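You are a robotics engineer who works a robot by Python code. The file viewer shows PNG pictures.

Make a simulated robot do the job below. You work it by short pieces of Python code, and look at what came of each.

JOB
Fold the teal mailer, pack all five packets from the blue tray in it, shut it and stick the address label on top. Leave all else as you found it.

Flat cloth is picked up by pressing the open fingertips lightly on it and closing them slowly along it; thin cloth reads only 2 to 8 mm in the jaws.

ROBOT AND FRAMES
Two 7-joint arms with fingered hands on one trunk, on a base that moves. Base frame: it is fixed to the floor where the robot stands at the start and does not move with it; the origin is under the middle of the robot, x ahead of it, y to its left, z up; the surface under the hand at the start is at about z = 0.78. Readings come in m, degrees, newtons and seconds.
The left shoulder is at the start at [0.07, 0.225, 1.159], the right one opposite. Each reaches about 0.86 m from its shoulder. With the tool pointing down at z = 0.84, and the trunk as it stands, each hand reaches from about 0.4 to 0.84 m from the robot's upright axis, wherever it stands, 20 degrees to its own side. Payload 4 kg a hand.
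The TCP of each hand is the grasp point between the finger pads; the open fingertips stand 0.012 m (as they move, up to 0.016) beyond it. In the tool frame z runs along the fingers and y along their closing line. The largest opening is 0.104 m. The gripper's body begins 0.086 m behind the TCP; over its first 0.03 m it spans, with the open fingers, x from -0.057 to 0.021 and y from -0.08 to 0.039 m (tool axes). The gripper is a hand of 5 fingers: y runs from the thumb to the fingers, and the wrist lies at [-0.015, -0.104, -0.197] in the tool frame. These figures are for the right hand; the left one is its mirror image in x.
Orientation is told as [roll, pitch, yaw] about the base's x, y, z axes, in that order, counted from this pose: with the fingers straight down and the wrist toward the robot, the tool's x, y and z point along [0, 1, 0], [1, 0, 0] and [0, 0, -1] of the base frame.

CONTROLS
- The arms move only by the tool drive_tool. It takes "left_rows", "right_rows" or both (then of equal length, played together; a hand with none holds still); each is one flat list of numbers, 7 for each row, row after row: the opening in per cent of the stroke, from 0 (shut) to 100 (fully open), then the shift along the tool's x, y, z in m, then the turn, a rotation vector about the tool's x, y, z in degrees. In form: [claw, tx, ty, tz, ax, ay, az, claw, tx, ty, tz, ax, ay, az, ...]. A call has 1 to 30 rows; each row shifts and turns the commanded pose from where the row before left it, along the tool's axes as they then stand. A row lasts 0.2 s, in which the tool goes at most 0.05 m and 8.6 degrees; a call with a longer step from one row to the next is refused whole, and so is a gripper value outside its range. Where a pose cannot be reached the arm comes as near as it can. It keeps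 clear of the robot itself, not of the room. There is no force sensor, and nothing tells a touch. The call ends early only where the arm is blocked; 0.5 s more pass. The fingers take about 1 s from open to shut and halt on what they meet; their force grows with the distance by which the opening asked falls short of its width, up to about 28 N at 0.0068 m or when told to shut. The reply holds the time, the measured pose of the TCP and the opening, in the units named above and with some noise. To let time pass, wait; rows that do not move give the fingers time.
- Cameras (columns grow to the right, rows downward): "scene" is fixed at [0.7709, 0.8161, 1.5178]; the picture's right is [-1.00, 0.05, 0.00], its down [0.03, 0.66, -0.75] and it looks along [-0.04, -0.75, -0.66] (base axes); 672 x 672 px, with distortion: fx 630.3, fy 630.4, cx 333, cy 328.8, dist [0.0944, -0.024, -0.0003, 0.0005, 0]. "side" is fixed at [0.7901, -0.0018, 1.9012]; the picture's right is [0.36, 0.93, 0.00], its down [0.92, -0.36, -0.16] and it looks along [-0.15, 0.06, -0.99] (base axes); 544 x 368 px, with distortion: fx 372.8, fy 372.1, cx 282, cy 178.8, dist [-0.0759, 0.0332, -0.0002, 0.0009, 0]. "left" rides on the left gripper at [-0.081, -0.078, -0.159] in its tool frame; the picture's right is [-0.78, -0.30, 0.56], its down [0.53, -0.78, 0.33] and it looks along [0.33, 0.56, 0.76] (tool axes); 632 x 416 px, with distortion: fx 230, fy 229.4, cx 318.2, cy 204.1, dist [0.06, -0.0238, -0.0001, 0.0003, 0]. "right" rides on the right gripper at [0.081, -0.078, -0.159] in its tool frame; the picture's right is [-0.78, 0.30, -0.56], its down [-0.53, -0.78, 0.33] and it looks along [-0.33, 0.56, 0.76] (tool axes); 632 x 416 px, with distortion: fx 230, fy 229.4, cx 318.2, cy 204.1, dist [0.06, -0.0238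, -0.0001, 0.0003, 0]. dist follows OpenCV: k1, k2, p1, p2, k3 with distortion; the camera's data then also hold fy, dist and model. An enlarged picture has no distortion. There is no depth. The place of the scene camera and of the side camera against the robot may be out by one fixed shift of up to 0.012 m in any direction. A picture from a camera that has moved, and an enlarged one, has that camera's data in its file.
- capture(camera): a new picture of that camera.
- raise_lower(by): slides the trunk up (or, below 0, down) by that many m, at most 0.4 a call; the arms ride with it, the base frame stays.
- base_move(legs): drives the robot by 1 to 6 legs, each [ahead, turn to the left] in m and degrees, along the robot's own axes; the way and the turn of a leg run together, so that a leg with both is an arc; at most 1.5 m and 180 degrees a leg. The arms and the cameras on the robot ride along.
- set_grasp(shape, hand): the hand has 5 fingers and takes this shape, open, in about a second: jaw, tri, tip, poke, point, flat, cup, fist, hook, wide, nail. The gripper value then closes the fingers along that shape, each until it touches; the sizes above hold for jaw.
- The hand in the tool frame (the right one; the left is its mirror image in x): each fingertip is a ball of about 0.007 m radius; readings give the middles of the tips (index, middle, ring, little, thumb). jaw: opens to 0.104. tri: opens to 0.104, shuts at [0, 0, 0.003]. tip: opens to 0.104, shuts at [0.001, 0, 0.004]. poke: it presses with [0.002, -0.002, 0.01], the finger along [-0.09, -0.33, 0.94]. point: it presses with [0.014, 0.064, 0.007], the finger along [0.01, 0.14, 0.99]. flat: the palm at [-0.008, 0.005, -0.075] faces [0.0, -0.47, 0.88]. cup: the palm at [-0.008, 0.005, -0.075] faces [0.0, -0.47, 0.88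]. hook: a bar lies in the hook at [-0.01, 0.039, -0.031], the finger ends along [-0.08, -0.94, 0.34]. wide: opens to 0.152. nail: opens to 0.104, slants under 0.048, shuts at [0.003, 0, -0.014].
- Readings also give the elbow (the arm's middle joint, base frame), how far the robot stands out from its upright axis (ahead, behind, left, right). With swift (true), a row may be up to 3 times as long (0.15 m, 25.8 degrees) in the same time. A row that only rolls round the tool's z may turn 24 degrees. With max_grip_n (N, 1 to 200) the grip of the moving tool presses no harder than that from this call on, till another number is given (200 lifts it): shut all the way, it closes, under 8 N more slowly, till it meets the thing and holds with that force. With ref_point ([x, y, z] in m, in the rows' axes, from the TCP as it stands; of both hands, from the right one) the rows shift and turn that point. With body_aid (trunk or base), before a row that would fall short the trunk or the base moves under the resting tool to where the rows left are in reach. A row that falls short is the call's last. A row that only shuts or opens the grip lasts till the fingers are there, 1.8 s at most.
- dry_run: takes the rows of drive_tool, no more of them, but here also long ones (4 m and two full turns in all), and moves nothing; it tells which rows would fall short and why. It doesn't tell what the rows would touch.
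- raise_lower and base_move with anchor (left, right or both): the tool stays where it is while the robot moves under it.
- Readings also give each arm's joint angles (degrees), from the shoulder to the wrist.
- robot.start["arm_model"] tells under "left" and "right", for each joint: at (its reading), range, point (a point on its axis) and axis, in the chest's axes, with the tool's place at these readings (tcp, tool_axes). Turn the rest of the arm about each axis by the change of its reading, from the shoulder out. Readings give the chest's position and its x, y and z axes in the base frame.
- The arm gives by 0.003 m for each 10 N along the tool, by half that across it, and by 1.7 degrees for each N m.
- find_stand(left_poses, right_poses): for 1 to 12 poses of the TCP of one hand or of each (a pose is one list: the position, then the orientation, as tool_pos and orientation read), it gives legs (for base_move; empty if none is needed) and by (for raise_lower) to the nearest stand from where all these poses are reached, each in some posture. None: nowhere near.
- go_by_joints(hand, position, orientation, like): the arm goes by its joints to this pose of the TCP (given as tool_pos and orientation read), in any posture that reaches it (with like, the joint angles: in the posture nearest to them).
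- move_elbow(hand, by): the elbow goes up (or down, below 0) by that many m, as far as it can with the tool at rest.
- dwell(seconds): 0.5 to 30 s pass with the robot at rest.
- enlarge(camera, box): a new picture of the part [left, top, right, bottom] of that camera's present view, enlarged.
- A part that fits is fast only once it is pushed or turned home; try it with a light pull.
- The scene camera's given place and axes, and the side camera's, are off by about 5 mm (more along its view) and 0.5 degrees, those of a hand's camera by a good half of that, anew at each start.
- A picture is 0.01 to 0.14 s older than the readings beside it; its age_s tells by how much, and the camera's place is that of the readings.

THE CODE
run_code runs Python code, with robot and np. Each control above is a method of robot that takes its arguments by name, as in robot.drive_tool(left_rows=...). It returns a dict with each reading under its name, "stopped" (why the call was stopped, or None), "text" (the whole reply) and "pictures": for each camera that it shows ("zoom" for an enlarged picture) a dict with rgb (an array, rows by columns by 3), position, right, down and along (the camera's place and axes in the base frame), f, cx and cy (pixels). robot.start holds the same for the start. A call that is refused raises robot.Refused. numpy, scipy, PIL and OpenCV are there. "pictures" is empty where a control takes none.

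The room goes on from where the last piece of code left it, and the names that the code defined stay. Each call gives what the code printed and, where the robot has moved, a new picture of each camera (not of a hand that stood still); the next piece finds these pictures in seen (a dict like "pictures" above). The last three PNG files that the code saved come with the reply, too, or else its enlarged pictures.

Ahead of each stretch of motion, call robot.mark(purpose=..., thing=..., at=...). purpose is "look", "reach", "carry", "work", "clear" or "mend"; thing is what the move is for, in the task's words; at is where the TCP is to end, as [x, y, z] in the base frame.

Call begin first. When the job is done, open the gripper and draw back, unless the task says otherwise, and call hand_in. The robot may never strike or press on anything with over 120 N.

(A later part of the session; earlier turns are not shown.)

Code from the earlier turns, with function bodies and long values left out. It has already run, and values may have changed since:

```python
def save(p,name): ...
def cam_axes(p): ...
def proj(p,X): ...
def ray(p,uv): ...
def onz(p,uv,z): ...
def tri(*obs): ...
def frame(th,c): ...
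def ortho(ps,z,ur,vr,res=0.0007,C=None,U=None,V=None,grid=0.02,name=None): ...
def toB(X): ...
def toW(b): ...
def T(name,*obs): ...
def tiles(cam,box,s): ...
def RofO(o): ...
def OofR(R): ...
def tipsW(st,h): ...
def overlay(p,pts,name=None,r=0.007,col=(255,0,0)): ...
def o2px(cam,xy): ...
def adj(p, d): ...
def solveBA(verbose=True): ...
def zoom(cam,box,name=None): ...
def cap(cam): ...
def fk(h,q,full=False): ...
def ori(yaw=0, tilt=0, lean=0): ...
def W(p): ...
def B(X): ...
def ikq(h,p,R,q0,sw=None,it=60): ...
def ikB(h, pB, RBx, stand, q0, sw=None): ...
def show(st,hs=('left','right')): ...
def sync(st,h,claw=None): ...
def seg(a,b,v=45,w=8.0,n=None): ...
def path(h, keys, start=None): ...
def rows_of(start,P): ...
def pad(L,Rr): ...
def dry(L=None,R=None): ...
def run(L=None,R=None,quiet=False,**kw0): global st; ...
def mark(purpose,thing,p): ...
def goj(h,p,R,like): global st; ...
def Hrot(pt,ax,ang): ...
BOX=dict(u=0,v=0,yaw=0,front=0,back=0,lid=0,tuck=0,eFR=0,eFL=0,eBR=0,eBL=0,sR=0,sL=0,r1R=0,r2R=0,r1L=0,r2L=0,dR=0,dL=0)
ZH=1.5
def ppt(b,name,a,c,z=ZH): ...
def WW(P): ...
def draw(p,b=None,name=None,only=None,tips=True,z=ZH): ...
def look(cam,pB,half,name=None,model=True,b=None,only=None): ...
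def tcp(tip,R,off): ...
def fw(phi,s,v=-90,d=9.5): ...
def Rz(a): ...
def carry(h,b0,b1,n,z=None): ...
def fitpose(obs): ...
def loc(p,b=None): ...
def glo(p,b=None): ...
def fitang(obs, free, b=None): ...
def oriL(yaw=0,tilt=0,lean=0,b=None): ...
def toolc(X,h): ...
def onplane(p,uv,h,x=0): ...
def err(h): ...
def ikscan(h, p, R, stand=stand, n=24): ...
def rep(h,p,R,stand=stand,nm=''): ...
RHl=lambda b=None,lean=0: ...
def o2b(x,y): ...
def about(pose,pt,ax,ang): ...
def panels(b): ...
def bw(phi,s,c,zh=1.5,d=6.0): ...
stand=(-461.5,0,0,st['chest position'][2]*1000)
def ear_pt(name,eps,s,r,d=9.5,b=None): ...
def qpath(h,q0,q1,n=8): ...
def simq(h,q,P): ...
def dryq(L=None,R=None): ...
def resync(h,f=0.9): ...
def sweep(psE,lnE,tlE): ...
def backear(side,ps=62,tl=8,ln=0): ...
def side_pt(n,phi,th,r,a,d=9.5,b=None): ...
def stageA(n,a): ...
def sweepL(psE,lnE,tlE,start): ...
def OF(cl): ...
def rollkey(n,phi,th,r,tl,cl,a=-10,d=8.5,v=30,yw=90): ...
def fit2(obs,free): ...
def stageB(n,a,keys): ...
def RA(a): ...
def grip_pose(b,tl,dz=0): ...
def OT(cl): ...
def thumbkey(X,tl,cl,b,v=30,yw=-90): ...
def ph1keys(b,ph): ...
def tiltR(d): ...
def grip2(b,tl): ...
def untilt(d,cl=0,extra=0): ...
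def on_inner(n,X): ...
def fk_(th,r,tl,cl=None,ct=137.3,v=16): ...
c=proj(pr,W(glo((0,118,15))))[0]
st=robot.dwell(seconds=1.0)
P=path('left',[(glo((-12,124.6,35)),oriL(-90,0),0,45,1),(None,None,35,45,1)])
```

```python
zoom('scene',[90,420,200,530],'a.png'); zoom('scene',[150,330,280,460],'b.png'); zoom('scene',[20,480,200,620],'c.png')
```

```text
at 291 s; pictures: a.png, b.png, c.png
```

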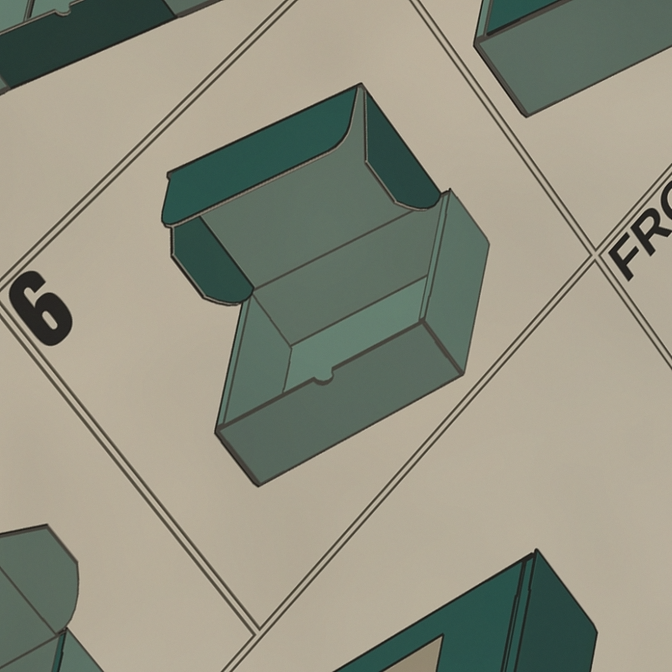

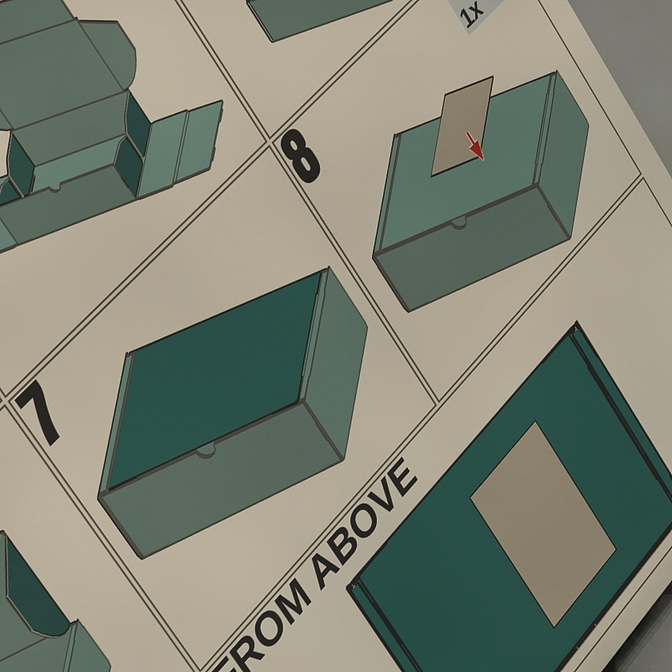

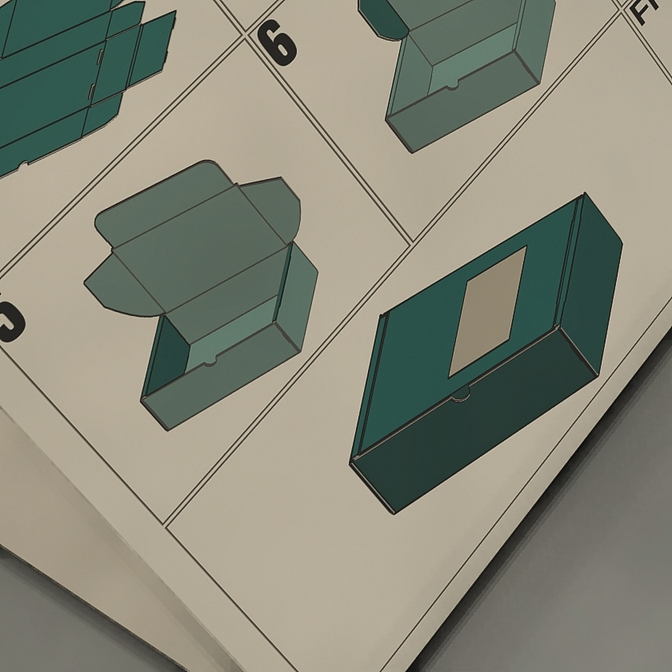

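```python
BOX.update(sL=90,r1L=90,r2L=90)
z1=look('side',glo((100,0,230)),135,'a.png'); z2=look('scene',glo((100,0,230)),170,'b.png'); z3=look('side',glo((0,0,60)),135,'c.png')
```

```text
at 294 s; pictures: a.png, b.png, c.png
```

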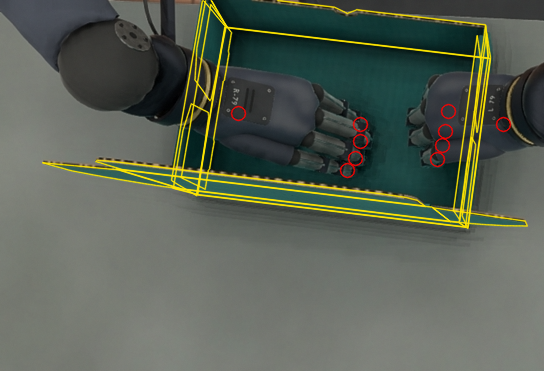

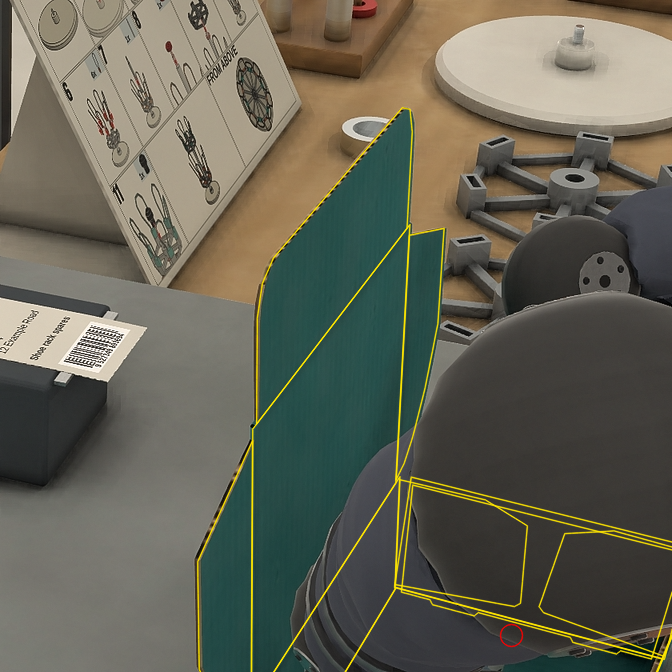

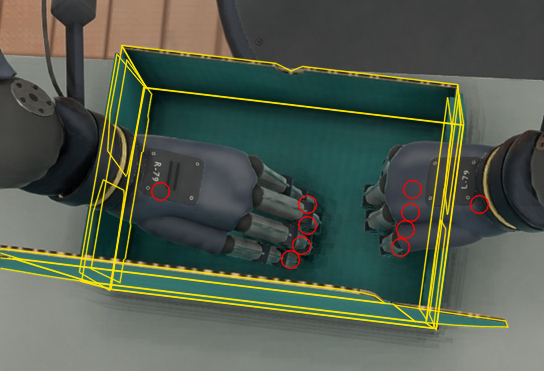

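```python
CT=58
def tuck_edge(be,de,tl,s,cl=60,gap=0,v=24):
    b=dict(BOX,lid=BOX['lid']+be,tuck=de); E=loc(ppt(b,'tuck',392,CT,0)); lam=np.radians(tl+8)
    X=E+s*np.array([np.sin(lam),0,-np.cos(lam)])+(7.5+gap)*np.array([np.cos(lam),0,np.sin(lam)])
    R=oriL(0,tl); return (tcp(glo(X),R,OT(cl)),R,cl,v)
def tuck_ball(be,de,w,tl,cl=None,gap=2,v=20):
    b=dict(BOX,lid=BOX['lid']+be,tuck=de); X=ppt(b,'tuck',319+w,CT,ZH-8.5); R=oriL(0,tl)
    if cl is None:
        n=(np.linalg.inv(panels(b)['lid'][0])@np.r_[X,1])[2]-ZH; lean=90-b['back']-b['lid']
        cl=float(np.clip(((n+8.5+gap)/np.cos(np.radians(tl+lean))-15.5)/1.025,0,60))
    return (tcp(X,R,OT(cl)),R,cl,v)
kA=[(glo((-12,124.6,120)),oriL(-86,2),45,40),(glo((-10,110,220)),oriL(-50,18),55),(glo((30,75,335)),oriL(-12,40),60),tuck_edge(0,0,48,14,60,26,40),tuck_edge(0,0,48,14,60,3,14)]
kT1=[tuck_edge(7,1,54,14),tuck_edge(14,4,61,14),tuck_edge(20,10,67,14),tuck_edge(21,20,69,14)]
kT2=[tuck_edge(18,33,69,14),tuck_edge(13,46,67,14),tuck_edge(8,58,62,14),tuck_ball(4,72,58,52,60),tuck_ball(1,88,55,38,60)]
kT3=[tuck_ball(0,105,52,24,58),tuck_ball(0,122,49,12),tuck_ball(0,138,46.5,4),tuck_ball(0,153,44.5,-1),tuck_ball(0,166,43,-3,None,0)]
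for k in kA[-2:]+kT1+kT2+kT3: print(np.round(loc(k[0])),round(k[2]),'thumb',np.round(loc(k[0]+k[1]@np.array(OT(k[2])))),'fing',np.round(loc(k[0]+k[1]@np.array(OF(k[2])))))
PA=path('left',kA); PT=path('left',kT1+kT2+kT3,start=PA[-1]); print(len(PA),len(PT))
t=dry(PA,None); t=dry(PA+PT,None)
o=simq('left',np.array(st['left_joint angles'],float),PA+PT)
for i in range(0,len(o),3): print(i,np.round(o[i][0]),np.round(o[i][1],3),round(o[i][2]))
```

```text
[163.  58. 361.] 60 thumb [139.  58. 331.] fing [192.  58. 387.]
[151.  58. 342.] 60 thumb [127.  58. 312.] fing [179.  58. 368.]
[116.  58. 344.] 60 thumb [ 95.  58. 312.] fing [141.  58. 373.]
[ 80.  58. 345.] 60 thumb [ 63.  58. 310.] fing [102.  58. 377.]
[ 45.  58. 340.] 60 thumb [ 32.  58. 303.] fing [ 63.  58. 374.]
[ 29.  58. 333.] 60 thumb [ 17.  58. 296.] fing [ 46.  58. 368.]
[ 27.  58. 327.] 60 thumb [ 16.  58. 290.] fing [ 44.  58. 362.]
[ 36.  58. 321.] 60 thumb [ 23.  58. 284.] fing [ 54.  58. 355.]
[ 48.  58. 312.] 60 thumb [ 32.  58. 277.] fing [ 69.  58. 344.]
[ 60.  58. 297.] 60 thumb [ 38.  58. 265.] fing [ 87.  58. 325.]
[ 74.  58. 278.] 60 thumb [ 45.  58. 252.] fing [106.  58. 299.]
[ 82.  58. 255.] 58 thumb [ 49.  58. 237.] fing [118.  58. 267.]
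[ 83.  58. 232.] 42 thumb [ 54.  58. 223.] fing [112.  58. 234.]
[ 86.  58. 217.] 32 thumb [ 62.  58. 212.] fing [110.  58. 215.]
[ 91.  58. 207.] 22 thumb [ 71.  58. 205.] fing [109.  58. 203.]
[ 94.  58. 202.] 11 thumb [ 80.  58. 200.] fing [107.  58. 198.]
20 21
dry 20 rows: every row is in reach
left fingertips at the last pose, as now bent (base frame): [[0.649, -0.121, 1.137], [0.657, -0.106, 1.137], [0.662, -0.09, 1.14], [0.662, -0.073, 1.149], [0.62, -0.099, 1.099]]
dry 41 rows: every row is in reach
left fingertips at the last pose, as now bent (base frame): [[0.604, -0.096, 0.976], [0.612, -0.081, 0.976], [0.62, -0.068, 0.98], [0.629, -0.055, 0.991], [0.561, -0.067, 0.979]]
0 [  86.   33. -131.  100.  -61.   16.  124.] 0.0 16
3 [ 103.   35. -141.  113.  -62.    5.  140.] 0.0 6
6 [ 112.   37. -147.  128.  -21.  -22.  115.] 0.004 0
9 [ 113.   35. -143.  139.  -11.  -52.  118.] 0.0 4
12 [ 109.   25. -131.  143.    1.  -85.  122.] 0.0 1
15 [ 107.   18. -124.  130.    7.  -92.  123.] 0.0 14
18 [ 105.   13. -123.  116.    8.  -92.  123.] 0.0 23
21 [ 102.   10. -126.  122.    1. -105.  126.] 0.0 10
24 [  83.   14. -120.  127.  -27. -115.  108.] 0.021 0
27 [  65.   18. -114.  127.  -52. -115.   92.] 0.0 0
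30 [  65.   21. -106.  127.  -36. -108.   94.] 0.0 7
33 [  66.   23.  -95.  126.  -12. -101.   91.] 0.0 14
36 [ 66.  23. -85. 119.  13. -95.  86.] 0.0 20
39 [ 66.  21. -80. 107.  33. -90.  77.] 0.0 25
at 296 s; pictures: scene, side
```

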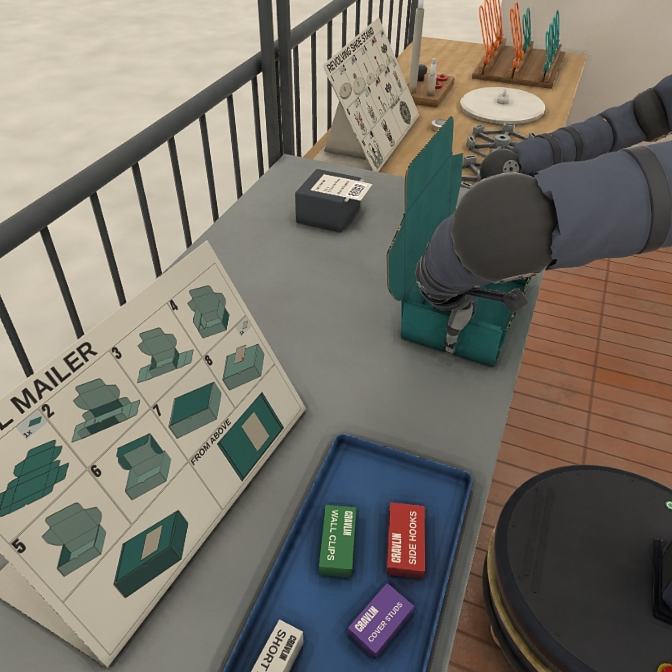

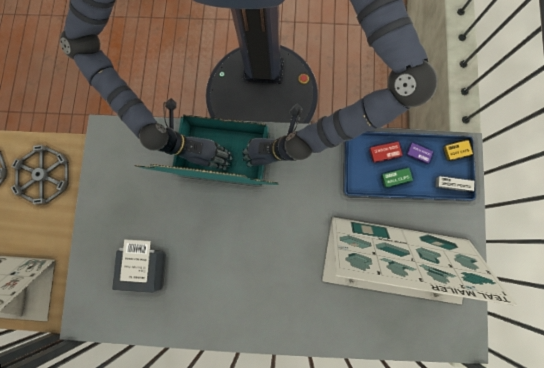

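```python
for k in [kA[1],kA[2],kA[-1],kT1[-1],kT2[2],kT3[0],kT3[-1]]:
    o=ikscan('left',k[0],k[1],stand)
    print(np.round(loc(k[0])),[(round(x[0]),np.round(x[1]).astype(int).tolist(),np.round(x[2]).astype(int).tolist()) for x in o[:2]])
```

```text
[-10. 110. 220.] [(11, [12, 32, -27, 133, 44, -67, -4], [-314, 391, 224]), (11, [16, 37, -32, 133, 45, -62, 1], [-301, 416, 245])]
[ 30.  75. 335.] [(2, [-2, -12, -31, 142, -20, -67, 0], [-388, 145, 179]), (2, [2, -5, -34, 142, -21, -70, 9], [-363, 185, 172])]
[151.  58. 342.] [(27, [29, 7, -48, 117, -34, -71, 47], [-218, 250, 219]), (27, [32, 9, -50, 117, -33, -73, 50], [-209, 260, 226])]
[ 29.  58. 333.] [(17, [-10, 1, -45, 127, -85, -37, 62], [-436, 217, 172]), (17, [2, 11, -56, 127, -80, -54, 66], [-367, 274, 173])]
[ 48.  58. 312.] [(18, [-2, 4, -48, 126, -71, -48, 55], [-392, 236, 169]), (18, [8, 13, -57, 126, -68, -61, 62], [-333, 281, 179])]
[ 82.  58. 255.] [(23, [23, 5, -47, 121, -22, -89, 40], [-250, 237, 201]), (23, [23, 5, -47, 121, -22, -89, 41], [-248, 239, 202])]
[ 94.  58. 202.] [(32, [75, 21, -90, 105, 42, -83, 83], [-87, 326, 419]), (26, [65, 20, -79, 105, 35, -89, 76], [-102, 322, 372])]
at 296 s; pictures: none, as the robot has not moved
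```

```python
kA=[(glo((-12,124.6,120)),oriL(-86,2),45,40),(glo((10,120,215)),oriL(-45,12),55),(glo((75,88,348)),oriL(-12,32),60),tuck_edge(0,0,48,14,60,26,40)]
PA=path('left',kA); t=dry(PA,None)
if 'every row' in t:
    mark('reach',"teal mailer: the lid's tuck flap",PA[-1][0])
    run(PA,None)
PT=path('left',[tuck_edge(0,0,48,14,60,3,14)]+kT1+kT2+kT3); t=dry(PT,None)
o=simq('left',np.array(st['left_joint angles'],float),PT)
for i in range(0,len(o),3): print(i,np.round(o[i][0]),np.round(o[i][1],3),round(o[i][2]))
```

```text
dry 17 rows: every row is in reach
left fingertips at the last pose, as now bent (base frame): [[0.66, -0.127, 1.156], [0.668, -0.112, 1.156], [0.674, -0.097, 1.159], [0.674, -0.079, 1.168], [0.632, -0.105, 1.118]]
left tcp [128.3  -5.9 360.1] z [ 0.743 -0.041 -0.668] y [ 0.667 -0.04   0.744] w 0.0615 q [100.0, 16.3, -116.5, 114.9, 4.9, -90.6, 115.6] el [-74. 303. 547.]
   tips [[155.8, -13.4, 385.1], [157.6, 3.4, 385.8], [156.1, 20.5, 389.1], [149.2, 36.3, 398.9], [105.0, -4.5, 329.4]]
   err [ 0.1 -2.2 -1. ] [ 0.1 -0.1 -0.1]
dry 23 rows: every row is in reach
left fingertips at the last pose, as now bent (base frame): [[0.615, -0.102, 0.974], [0.623, -0.087, 0.974], [0.632, -0.073, 0.978], [0.641, -0.061, 0.99], [0.55, -0.061, 0.979]]
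0 [  99.   17. -117.  116.    4.  -92.  116.] 0.0 23
3 [  97.   14. -121.  122.   -4. -105.  119.] 0.0 10
6 [  80.   16. -117.  127.  -30. -115.  104.] 0.009 0
9 [  65.   18. -114.  127.  -52. -115.   92.] 0.0 0
12 [  65.   21. -106.  127.  -36. -108.   94.] 0.0 7
15 [  66.   23.  -95.  126.  -12. -101.   91.] 0.0 14
18 [ 66.  23. -85. 119.  13. -95.  86.] 0.0 20
21 [ 66.  21. -80. 107.  33. -90.  77.] 0.0 25
at 302 s; pictures: scene, left, side
```

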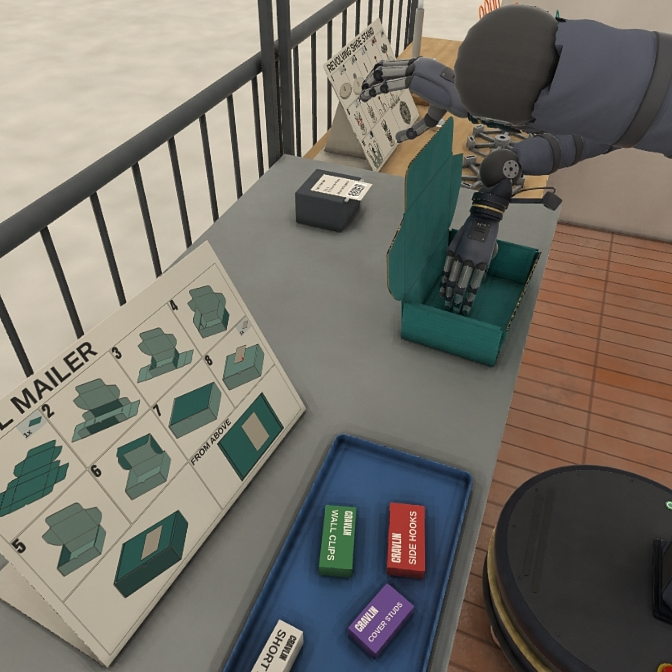

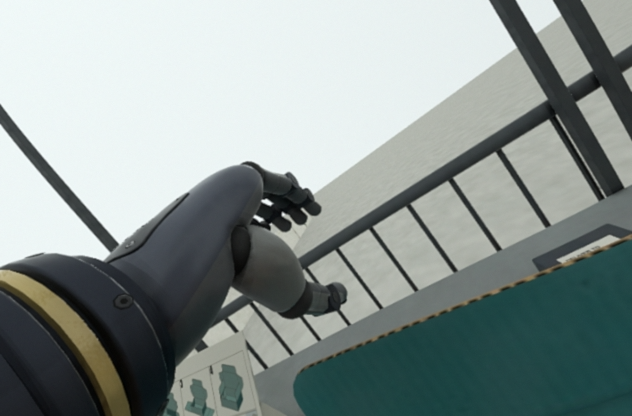

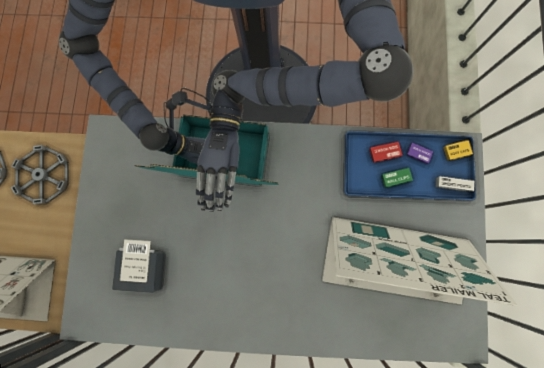

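```python
st=robot.move_elbow(hand='left',by=-0.26); show(st,['left']); print(err('left'))
PT=path('left',[tuck_edge(0,0,48,14,60,3,14)]+kT1+kT2+kT3); t=dry(PT,None)
o=simq('left',np.array(st['left_joint angles'],float),PT)
for i in range(0,len(o),3): print(i,np.round(o[i][0]),np.round(o[i][1],3),round(o[i][2]))
if 'every row' in t:
    P=path('left',[tuck_edge(0,0,48,14,60,3,14)]+kT1)
    mark('work',"teal mailer: fold the lid's tuck flap",P[-1][0])
    run(P,None)
z2=look('scene',glo((50,0,230)),170,'b.png',model=False); z1=look('side',glo((50,0,230)),135,'a.png',model=False)
```

```text
left tcp [127.9  -5.9 359. ] z [ 0.742 -0.043 -0.669] y [ 0.668 -0.042  0.743] w 0.0615 q [48.4, 16.3, -62.8, 115.1, -23.8, -81.2, 63.1] el [-146.  303.  290.]
   tips [[155.4, -13.4, 384.0], [157.2, 3.3, 384.7], [155.8, 20.4, 387.9], [149.0, 36.2, 397.7], [104.5, -4.4, 328.4]]
[-0.3159 -2.2238 -2.0769]
dry 23 rows: every row is in reach
left fingertips at the last pose, as now bent (base frame): [[0.615, -0.102, 0.974], [0.623, -0.087, 0.974], [0.632, -0.073, 0.978], [0.641, -0.061, 0.99], [0.55, -0.061, 0.979]]
0 [ 47.  17. -64. 116. -26. -82.  64.] 0.0 28
3 [ 42.  19. -69. 122. -38. -83.  67.] 0.0 22
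6 [ 37.  21. -78. 127. -57. -85.  72.] 0.0 17
9 [ 32.  23. -84. 127. -69. -86.  76.] 0.0 17
12 [ 34.  22. -78. 127. -53. -86.  72.] 0.0 17
15 [ 36.  18. -68. 126. -28. -90.  63.] 0.0 18
18 [ 38.  14. -59. 119.  -6. -96.  57.] 0.0 19
21 [  41.   10.  -51.  107.   11. -101.   51.] 0.0 14
left tcp [ -7.2   3.9 335.1] z [ 0.933 -0.057 -0.357] y [ 0.356 -0.015  0.934] w 0.062 q [32.5, 22.3, -82.0, 127.5, -68.3, -85.2, 74.6] el [-222.  332.  236.]
   tips [[9.4, -2.7, 368.5], [11.0, 14.1, 369.3], [8.5, 31.3, 371.3], [-1.3, 47.3, 377.5], [-16.1, 4.3, 299.7]]
   err [-1.   0.2  2.1] [-0.4 -0.1 -0.2]
at 309 s; pictures: scene, left, side, b.png, a.png
```

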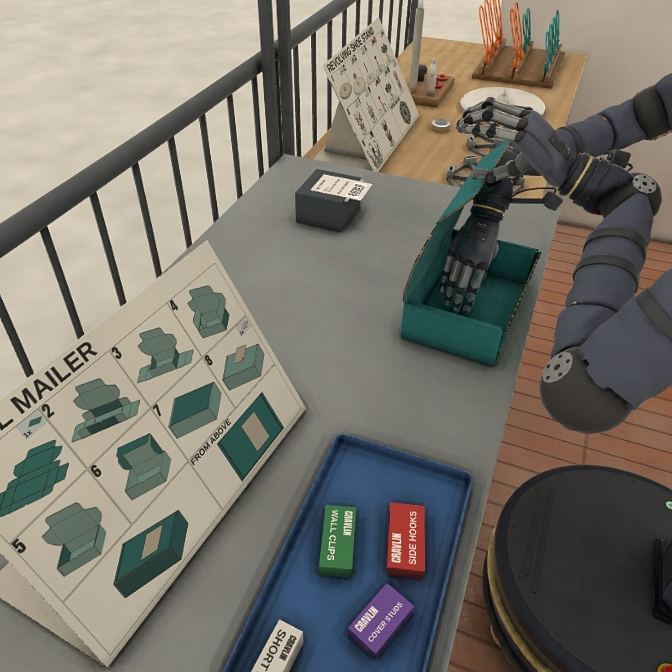

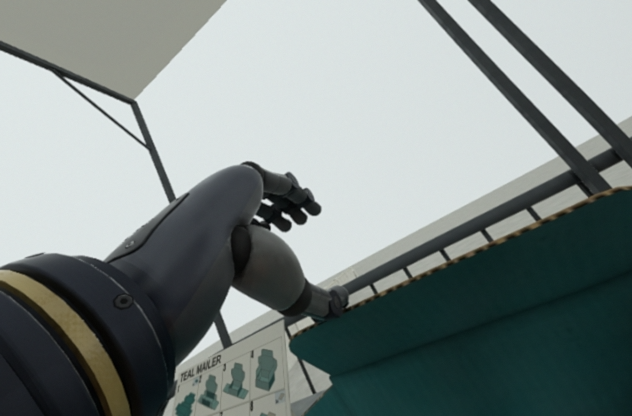

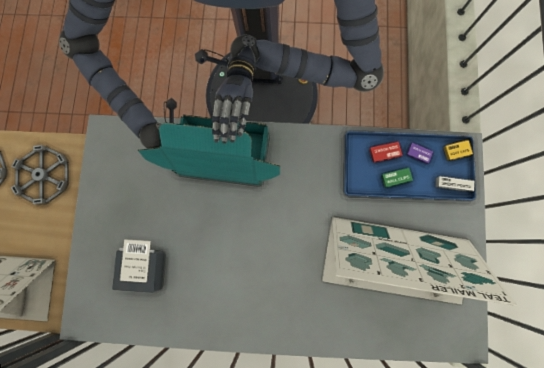

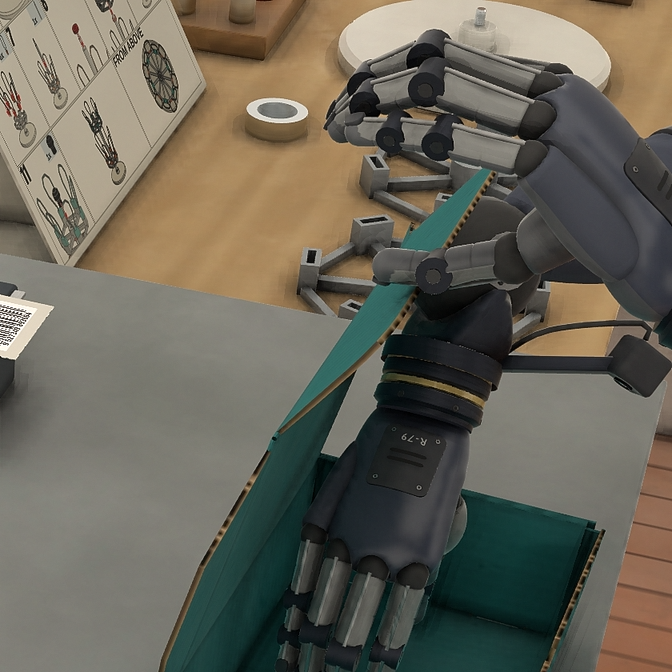

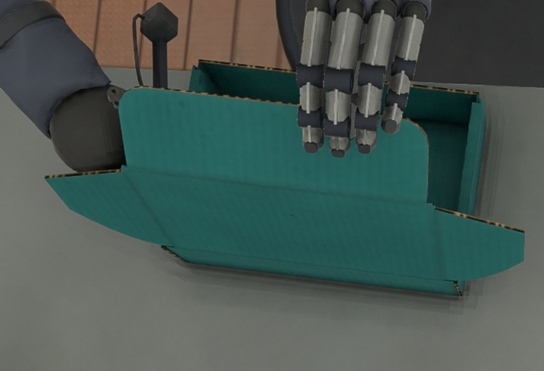

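```python
LID0=BOX['lid']
r=fitang([(z1,(124,166),'lid',319,-118),(z1,(433,205),'lid',319,118),(z2,(274,437),'lid',319,118),(z1,(138,88),'tuck',392,-93),(z2,(492,172),'tuck',392,-93),(z1,(163,246),'back',160,-125.5),(z1,(463,281),'back',160,125.5)],['back','lid','tuck'])
P=path('left',kT2); mark('work',"teal mailer: fold the lid's tuck flap",P[-1][0]); run(P,None)
z2=look('scene',glo((50,0,230)),170,'b.png',model=False); z1=look('side',glo((50,0,230)),135,'a.png',model=False)
```

```text
{'back': np.float64(90.6), 'lid': np.float64(11.3), 'tuck': np.float64(26.8)} res mm [-2.6  0.5  1.  -0.7 -3.1  0.6  1.3  0.3  5.  -4.7  1.8  0.2 -8.9 -0.1]
left tcp [ 39.4   0.9 275.5] z [ 0.612 -0.033 -0.79 ] y [ 0.789 -0.043  0.613] w 0.0627 q [35.9, 18.0, -67.5, 124.9, -27.9, -89.8, 63.1] el [-199.  311.  246.]
   tips [[70.9, -6.6, 295.1], [72.8, 10.1, 295.7], [71.8, 27.2, 299.2], [66.8, 42.9, 310.3], [10.3, 1.4, 250.0]]
   err [ 0.6 -0.3 -2.5] [0.  0.2 0.1]
at 311 s; pictures: scene, left, side, b.png, a.png
```

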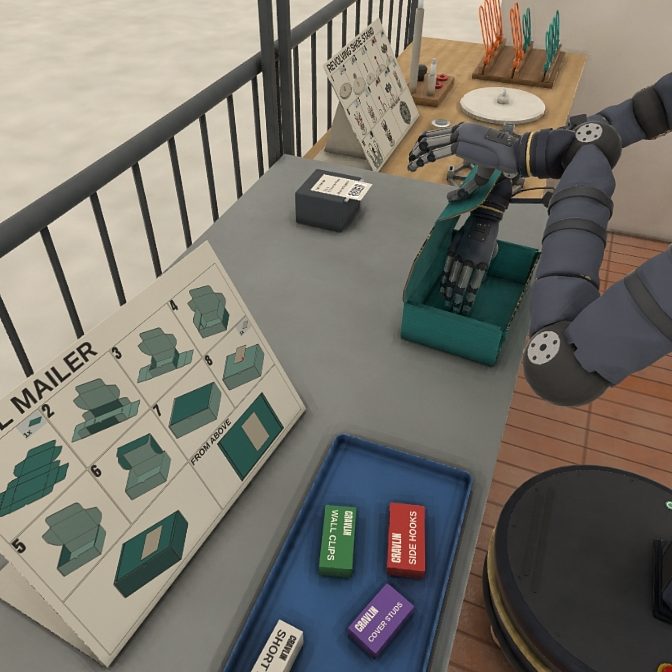

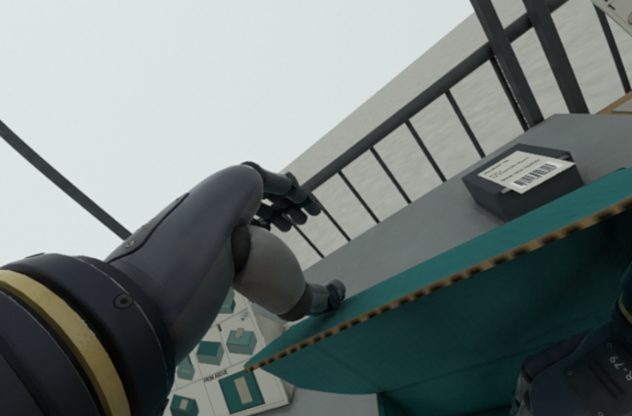

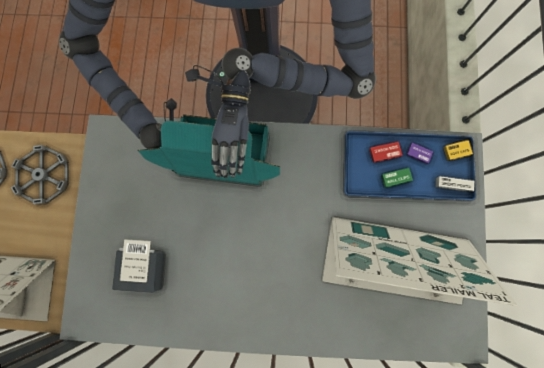

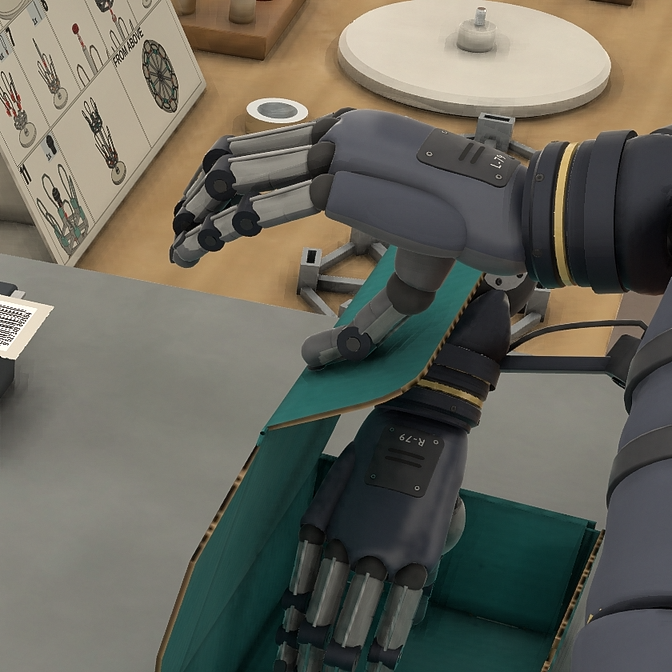

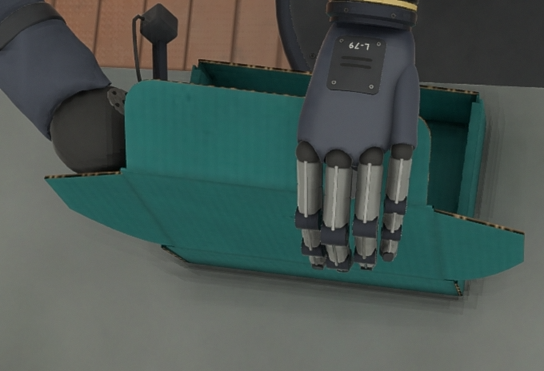

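```python
pl=cap('left')
r=fitang([(z1,(124,168),'lid',319,-118),(z1,(432,208),'lid',319,118),(z2,(262,432),'lid',319,118),(z1,(143,81),'tuck',392,-93),(z2,(412,385),'tuck',386,107),(z1,(163,246),'back',160,-125.5),(z1,(462,281),'back',160,125.5),(z2,(319,455),'back',160,-125.5),(pl,(246,366),'tuck',386,107)],['back','lid','tuck'])
b=dict(BOX,**r)
def on_panel(b,name,X):
    q=np.linalg.inv(panels(b)[name][0])@np.r_[X,1]; return np.round([q[0],q[1],ZH-q[2]],1)
print(on_panel(b,'tuck',B(tipsW(st,'left'))[4])-[319,0,0], loc(B(tipsW(st,'left'))[4]), loc(ppt(b,'lid',319,0)), loc(ppt(b,'tuck',392,0)))
draw(z2,b,'a.png'); draw(z1,b,'b.png'); draw(pl,b,'c.png')
```

```text
{'back': np.float64(91.1), 'lid': np.float64(9.6), 'tuck': np.float64(45.9)} res mm [-3.2  1.1  1.4 -0.7  0.2  1.8  5.1 -2.1 -5.1 -1.3  1.9 -0.6 -8.  -0.8 -0.8  0.8 -2.6  1.4]
[11.7 56.6  8.9] [ 45.406   56.6053 250.0244] [ 50.3085   0.     236.2003] [-10.6956  -0.     276.2939]
at 313 s; pictures: a.png, b.png, c.png
```

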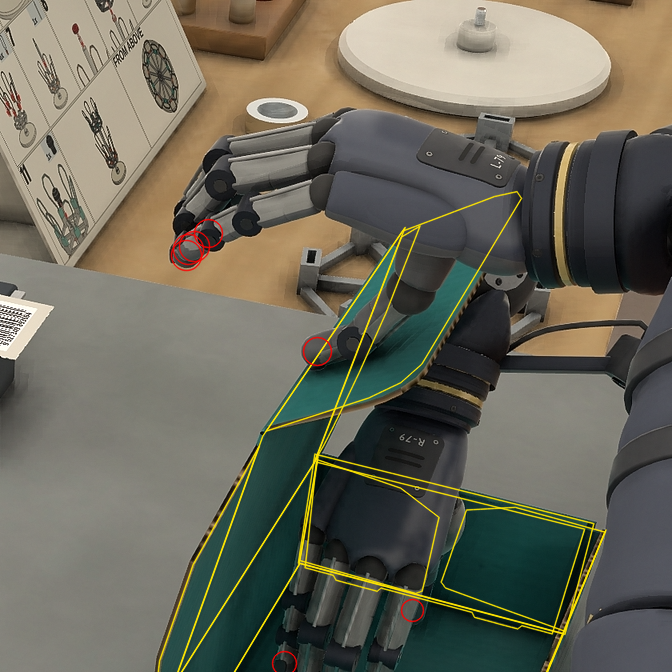

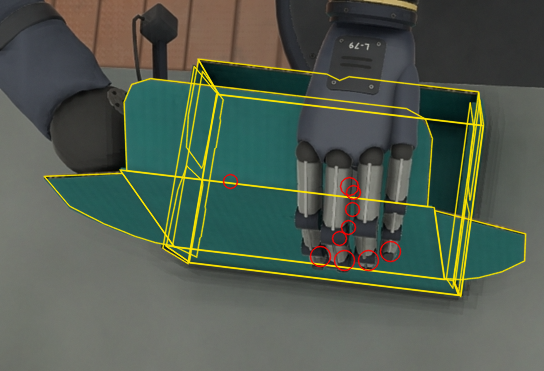

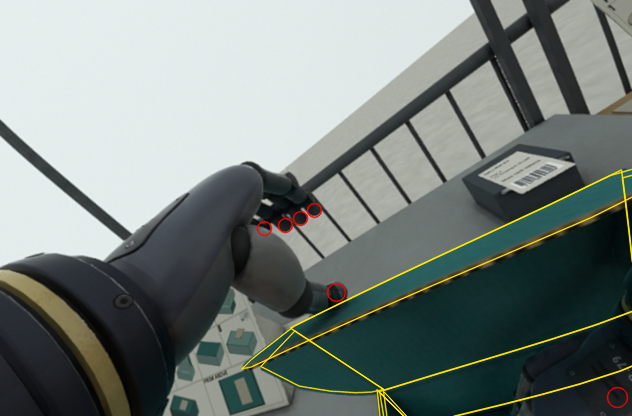

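```python
def tb2(f,de,w,tl,cl=None,gap=3,v=18):
    b=dict(BOX,back=91.1+(86-91.1)*f,lid=9.6+(1-9.6)*f,tuck=de); X=ppt(b,'tuck',319+w,CT,ZH-8.5); R=oriL(0,tl)
    if cl is None:
        n=(np.linalg.inv(panels(b)['lid'][0])@np.r_[X,1])[2]-ZH; lean=90-b['back']-b['lid']
        cl=float(np.clip(((n+8.5+gap)/np.cos(np.radians(tl+lean))-15.5)/1.025,0,62))
    return (tcp(X,R,OT(cl)),R,cl,v)
k2=[tb2(0,47,32,28,60),tb2(0,54,50,19,60),tb2(0,66,53,10,58),tb2(0,78,53,1,56),tb2(0.05,89,52,-6,None,6),tb2(0.35,100,50,-8),tb2(0.7,112,49,-8)]
for k in k2: print(np.round(loc(k[0])),round(k[2]),'thumb',np.round(loc(k[0]+k[1]@np.array(OT(k[2])))),'fing',np.round(loc(k[0]+k[1]@np.array(OF(k[2])))))
k3=[tb2(1,125,47.5,-7),tb2(1,140,46,-6,None,2),tb2(1,154,44.5,-5,None,1),tb2(1,166,43,-4,None,0)]
P=path('left',k2); P3=path('left',k3,start=P[-1]); t=dry(P+P3,None)
o=simq('left',np.array(st['left_joint angles'],float),P+P3)
for i in range(0,len(o),3): print(i,np.round(o[i][0]),np.round(o[i][1],3),round(o[i][2]))
if 'every row' in t:
    mark('work',"teal mailer: fold the lid's tuck flap",P[-1][0]); run(P,None)
z2=look('scene',glo((50,0,230)),170,'b.png',model=False); z1=look('side',glo((50,0,230)),135,'a.png',model=False)
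```

```text
[ 61.  58. 281.] 60 thumb [ 28.  58. 261.] fing [ 96.  58. 296.]
[ 45.  58. 280.] 60 thumb [  9.  58. 265.] fing [ 82.  58. 289.]
[ 37.  58. 266.] 58 thumb [  1.  58. 257.] fing [ 75.  58. 269.]
[ 34.  58. 249.] 56 thumb [ -2.  58. 246.] fing [ 71.  58. 246.]
[ 35.  58. 236.] 52 thumb [  0.  58. 237.] fing [ 69.  58. 229.]
[ 48.  58. 231.] 47 thumb [ 16.  58. 233.] fing [ 79.  58. 223.]
[ 64.  58. 226.] 44 thumb [ 33.  58. 227.] fing [ 94.  58. 218.]
dry 15 rows: every row is in reach
left fingertips at the last pose, as now bent (base frame): [[0.61, -0.1, 0.973], [0.618, -0.085, 0.973], [0.627, -0.071, 0.977], [0.637, -0.059, 0.989], [0.545, -0.058, 0.98]]
0 [ 37.  17. -65. 127. -22. -94.  60.] 0.0 17
3 [  38.   12.  -58.  128.   -8. -106.   54.] 0.0 9
6 [  38.    9.  -52.  123.    3. -112.   51.] 0.0 3
9 [  39.    5.  -46.  112.   13. -113.   48.] 0.0 2
12 [  39.    6.  -46.  106.   12. -106.   47.] 0.0 9
left tcp [ 29.7  -0.8 230.6] z [-0.148  0.005 -0.989] y [ 0.987 -0.059 -0.148] w 0.0491 q [50.9, 13.0, -56.9, 107.6, 28.1, -106.2, 60.0] el [-134.  285.  300.]
   tips [[58.6, -8.3, 222.0], [59.8, 8.2, 221.7], [62.2, 25.1, 226.5], [66.5, 39.6, 237.6], [-5.6, 2.0, 232.5]]
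   err [ 0.8 -2.6  4.9] [-0.2  0.5 -0.2]
at 319 s; pictures: scene, left, side, b.png, a.png
```

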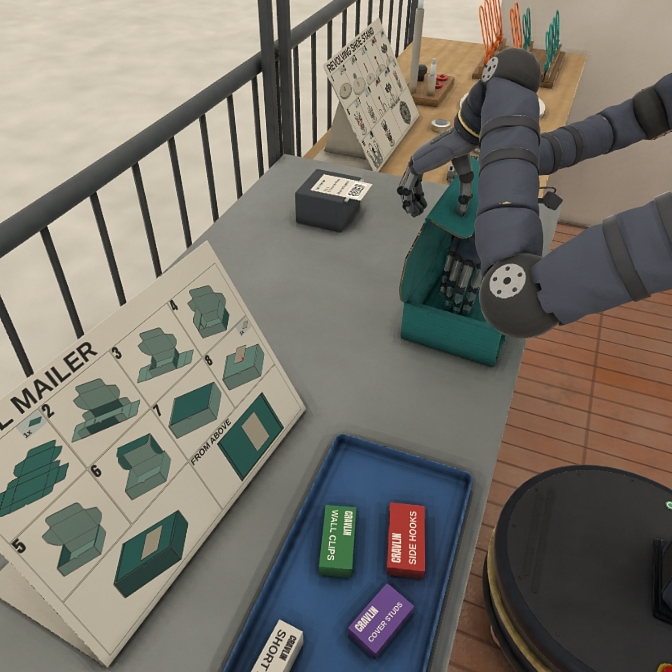

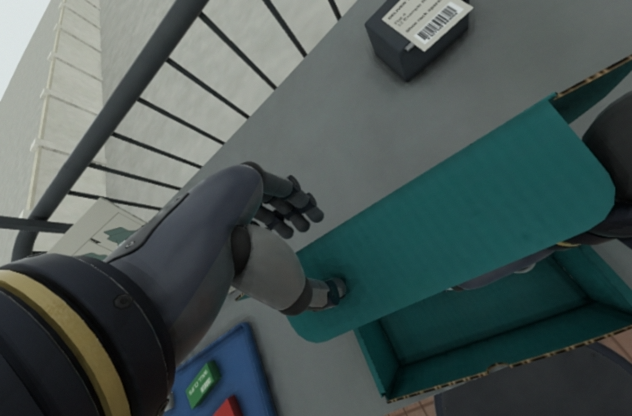

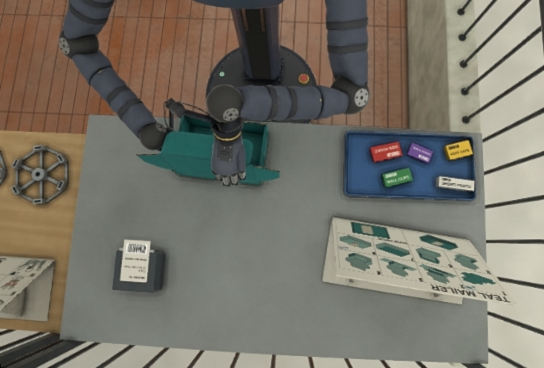

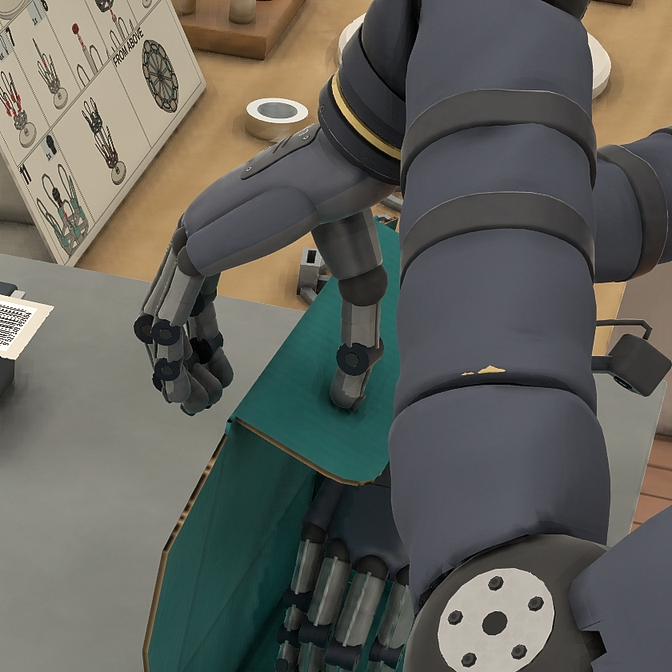

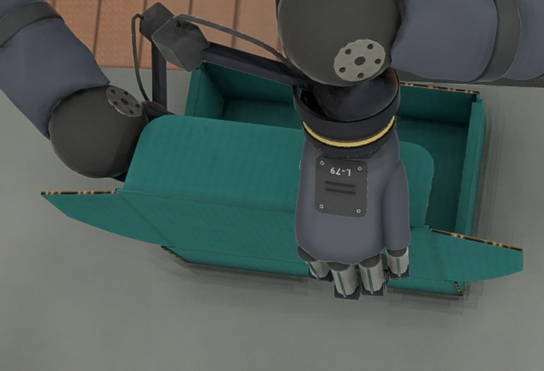

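```python
pl=cap('left')
r=fitang([(z1,(119,189),'lid',319,-118),(z1,(429,228),'lid',319,118),(z2,(229,422),'lid',319,118),(z1,(165,115),'tuck',392,-93),(z2,(362,485),'tuck',386,107),(z2,(378,480),'tuck',392,93),(pl,(550,96),'lid',319,-118),(pl,(325,342),'tuck',392,93),(pl,(596,229),'tuck',392,-93)],['lid','tuck'],dict(BOX,back=89))
b=dict(BOX,back=89,**r)
print(on_panel(b,'tuck',B(tipsW(st,'left'))[4])-[319,0,0],on_panel(b,'lid',B(tipsW(st,'left'))[1])-[160,0,0], loc(B(tipsW(st,'left'))[4]), loc(ppt(b,'lid',319,0)), loc(ppt(b,'tuck',392,0)))
draw(z2,b,'a.png'); draw(z1,b,'b.png'); draw(pl,b,'c.png')
```

```text
{'lid': np.float64(7.1), 'tuck': np.float64(102.0)} res mm [-2.8  0.2  1.3 -0.7  0.7  1.1  6.1 -2.2  1.2 -0.1  3.1 -1.7 -0.6 -1.6 -2.2 -0.2 -4.5 -1.3]
[36.3 56.3  6. ] [139.7  66.1  26.7] [ 29.5278  56.2949 232.4526] [ 65.8987   0.     238.0797] [ -3.4592  -0.     215.3097]
at 321 s; pictures: a.png, b.png, c.png
```

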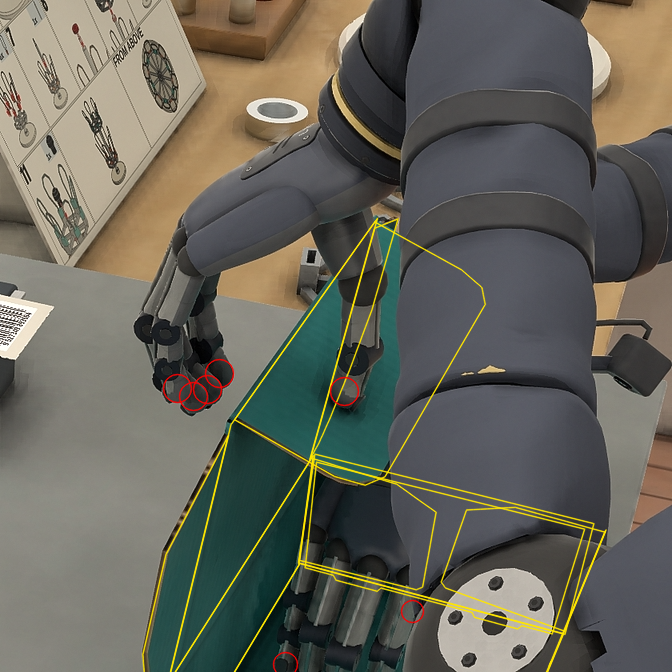

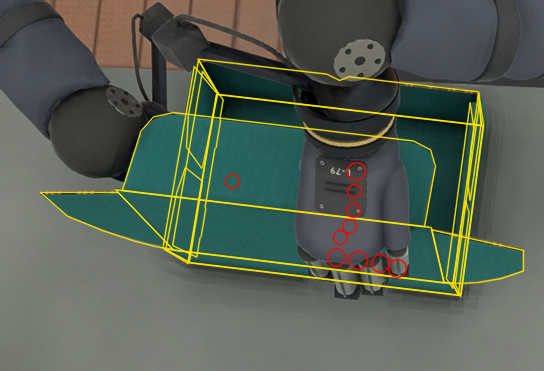

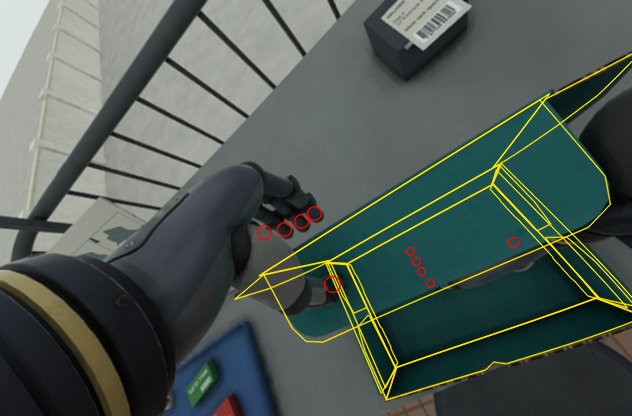

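```python
k3=[tb2(0.62,113,37,-8,None,6),tb2(0.95,126,36,-7,None,3),tb2(1,140,35.5,-6,None,1),tb2(1,154,35,-5,None,0),tb2(1,166,35,-4,None,0)]
for k in k3: print(np.round(loc(k[0])),round(k[2]),'thumb',np.round(loc(k[0]+k[1]@np.array(OT(k[2])))),'fing',np.round(loc(k[0]+k[1]@np.array(OF(k[2])))))
bb=dict(BOX,back=86,lid=1); Rf=oriL(0,-3)
k3.append((tcp(ppt(bb,'lid',319-35,CT,ZH+1.5),Rf,(0,0,3)),Rf,0,10,2)); k3.append((None,None,0,45,1))
P=path('left',[k[:3]+(12,) if i<5 else k for i,k in enumerate(k3)]); t=dry(P,None)
if 'every row' in t:
    mark('work',"teal mailer: pinch the tuck flap's crease",P[-1][0]); run(P,None)
z2=look('scene',glo((80,40,200)),120,'b.png',model=False); z1=look('side',glo((50,0,230)),135,'a.png',model=False)
```

```text
[ 68.  58. 230.] 36 thumb [ 41.  58. 231.] fing [ 93.  58. 222.]
[ 82.  58. 225.] 30 thumb [ 58.  58. 226.] fing [104.  58. 219.]
[ 85.  58. 219.] 23 thumb [ 65.  58. 218.] fing [103.  58. 213.]
[ 87.  58. 213.] 16 thumb [ 71.  58. 212.] fing [102.  58. 208.]
[ 90.  58. 209.] 9 thumb [ 77.  58. 208.] fing [102.  58. 205.]
dry 9 rows: every row is in reach
left fingertips at the last pose, as now bent (base frame): [[0.606, -0.098, 0.98], [0.614, -0.083, 0.98], [0.623, -0.068, 0.984], [0.632, -0.057, 0.995], [0.556, -0.064, 0.984]]
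left tcp [ 56.5  -1.  207.5] z [-0.059  0.005 -0.998] y [ 0.997 -0.054 -0.059] w 0.0336 q [49.6, 13.6, -59.4, 104.3, 22.0, -98.8, 59.5] el [-140.  286.  296.]
   tips [[78.0, -7.7, 203.1], [79.7, 8.4, 203.3], [79.8, 25.1, 206.2], [81.0, 40.0, 218.3], [38.0, -0.1, 207.0]]
   err [-0.5 -1.2  0.8] [0.1 0.4 0. ]
at 325 s; pictures: scene, left, side, b.png, a.png
```

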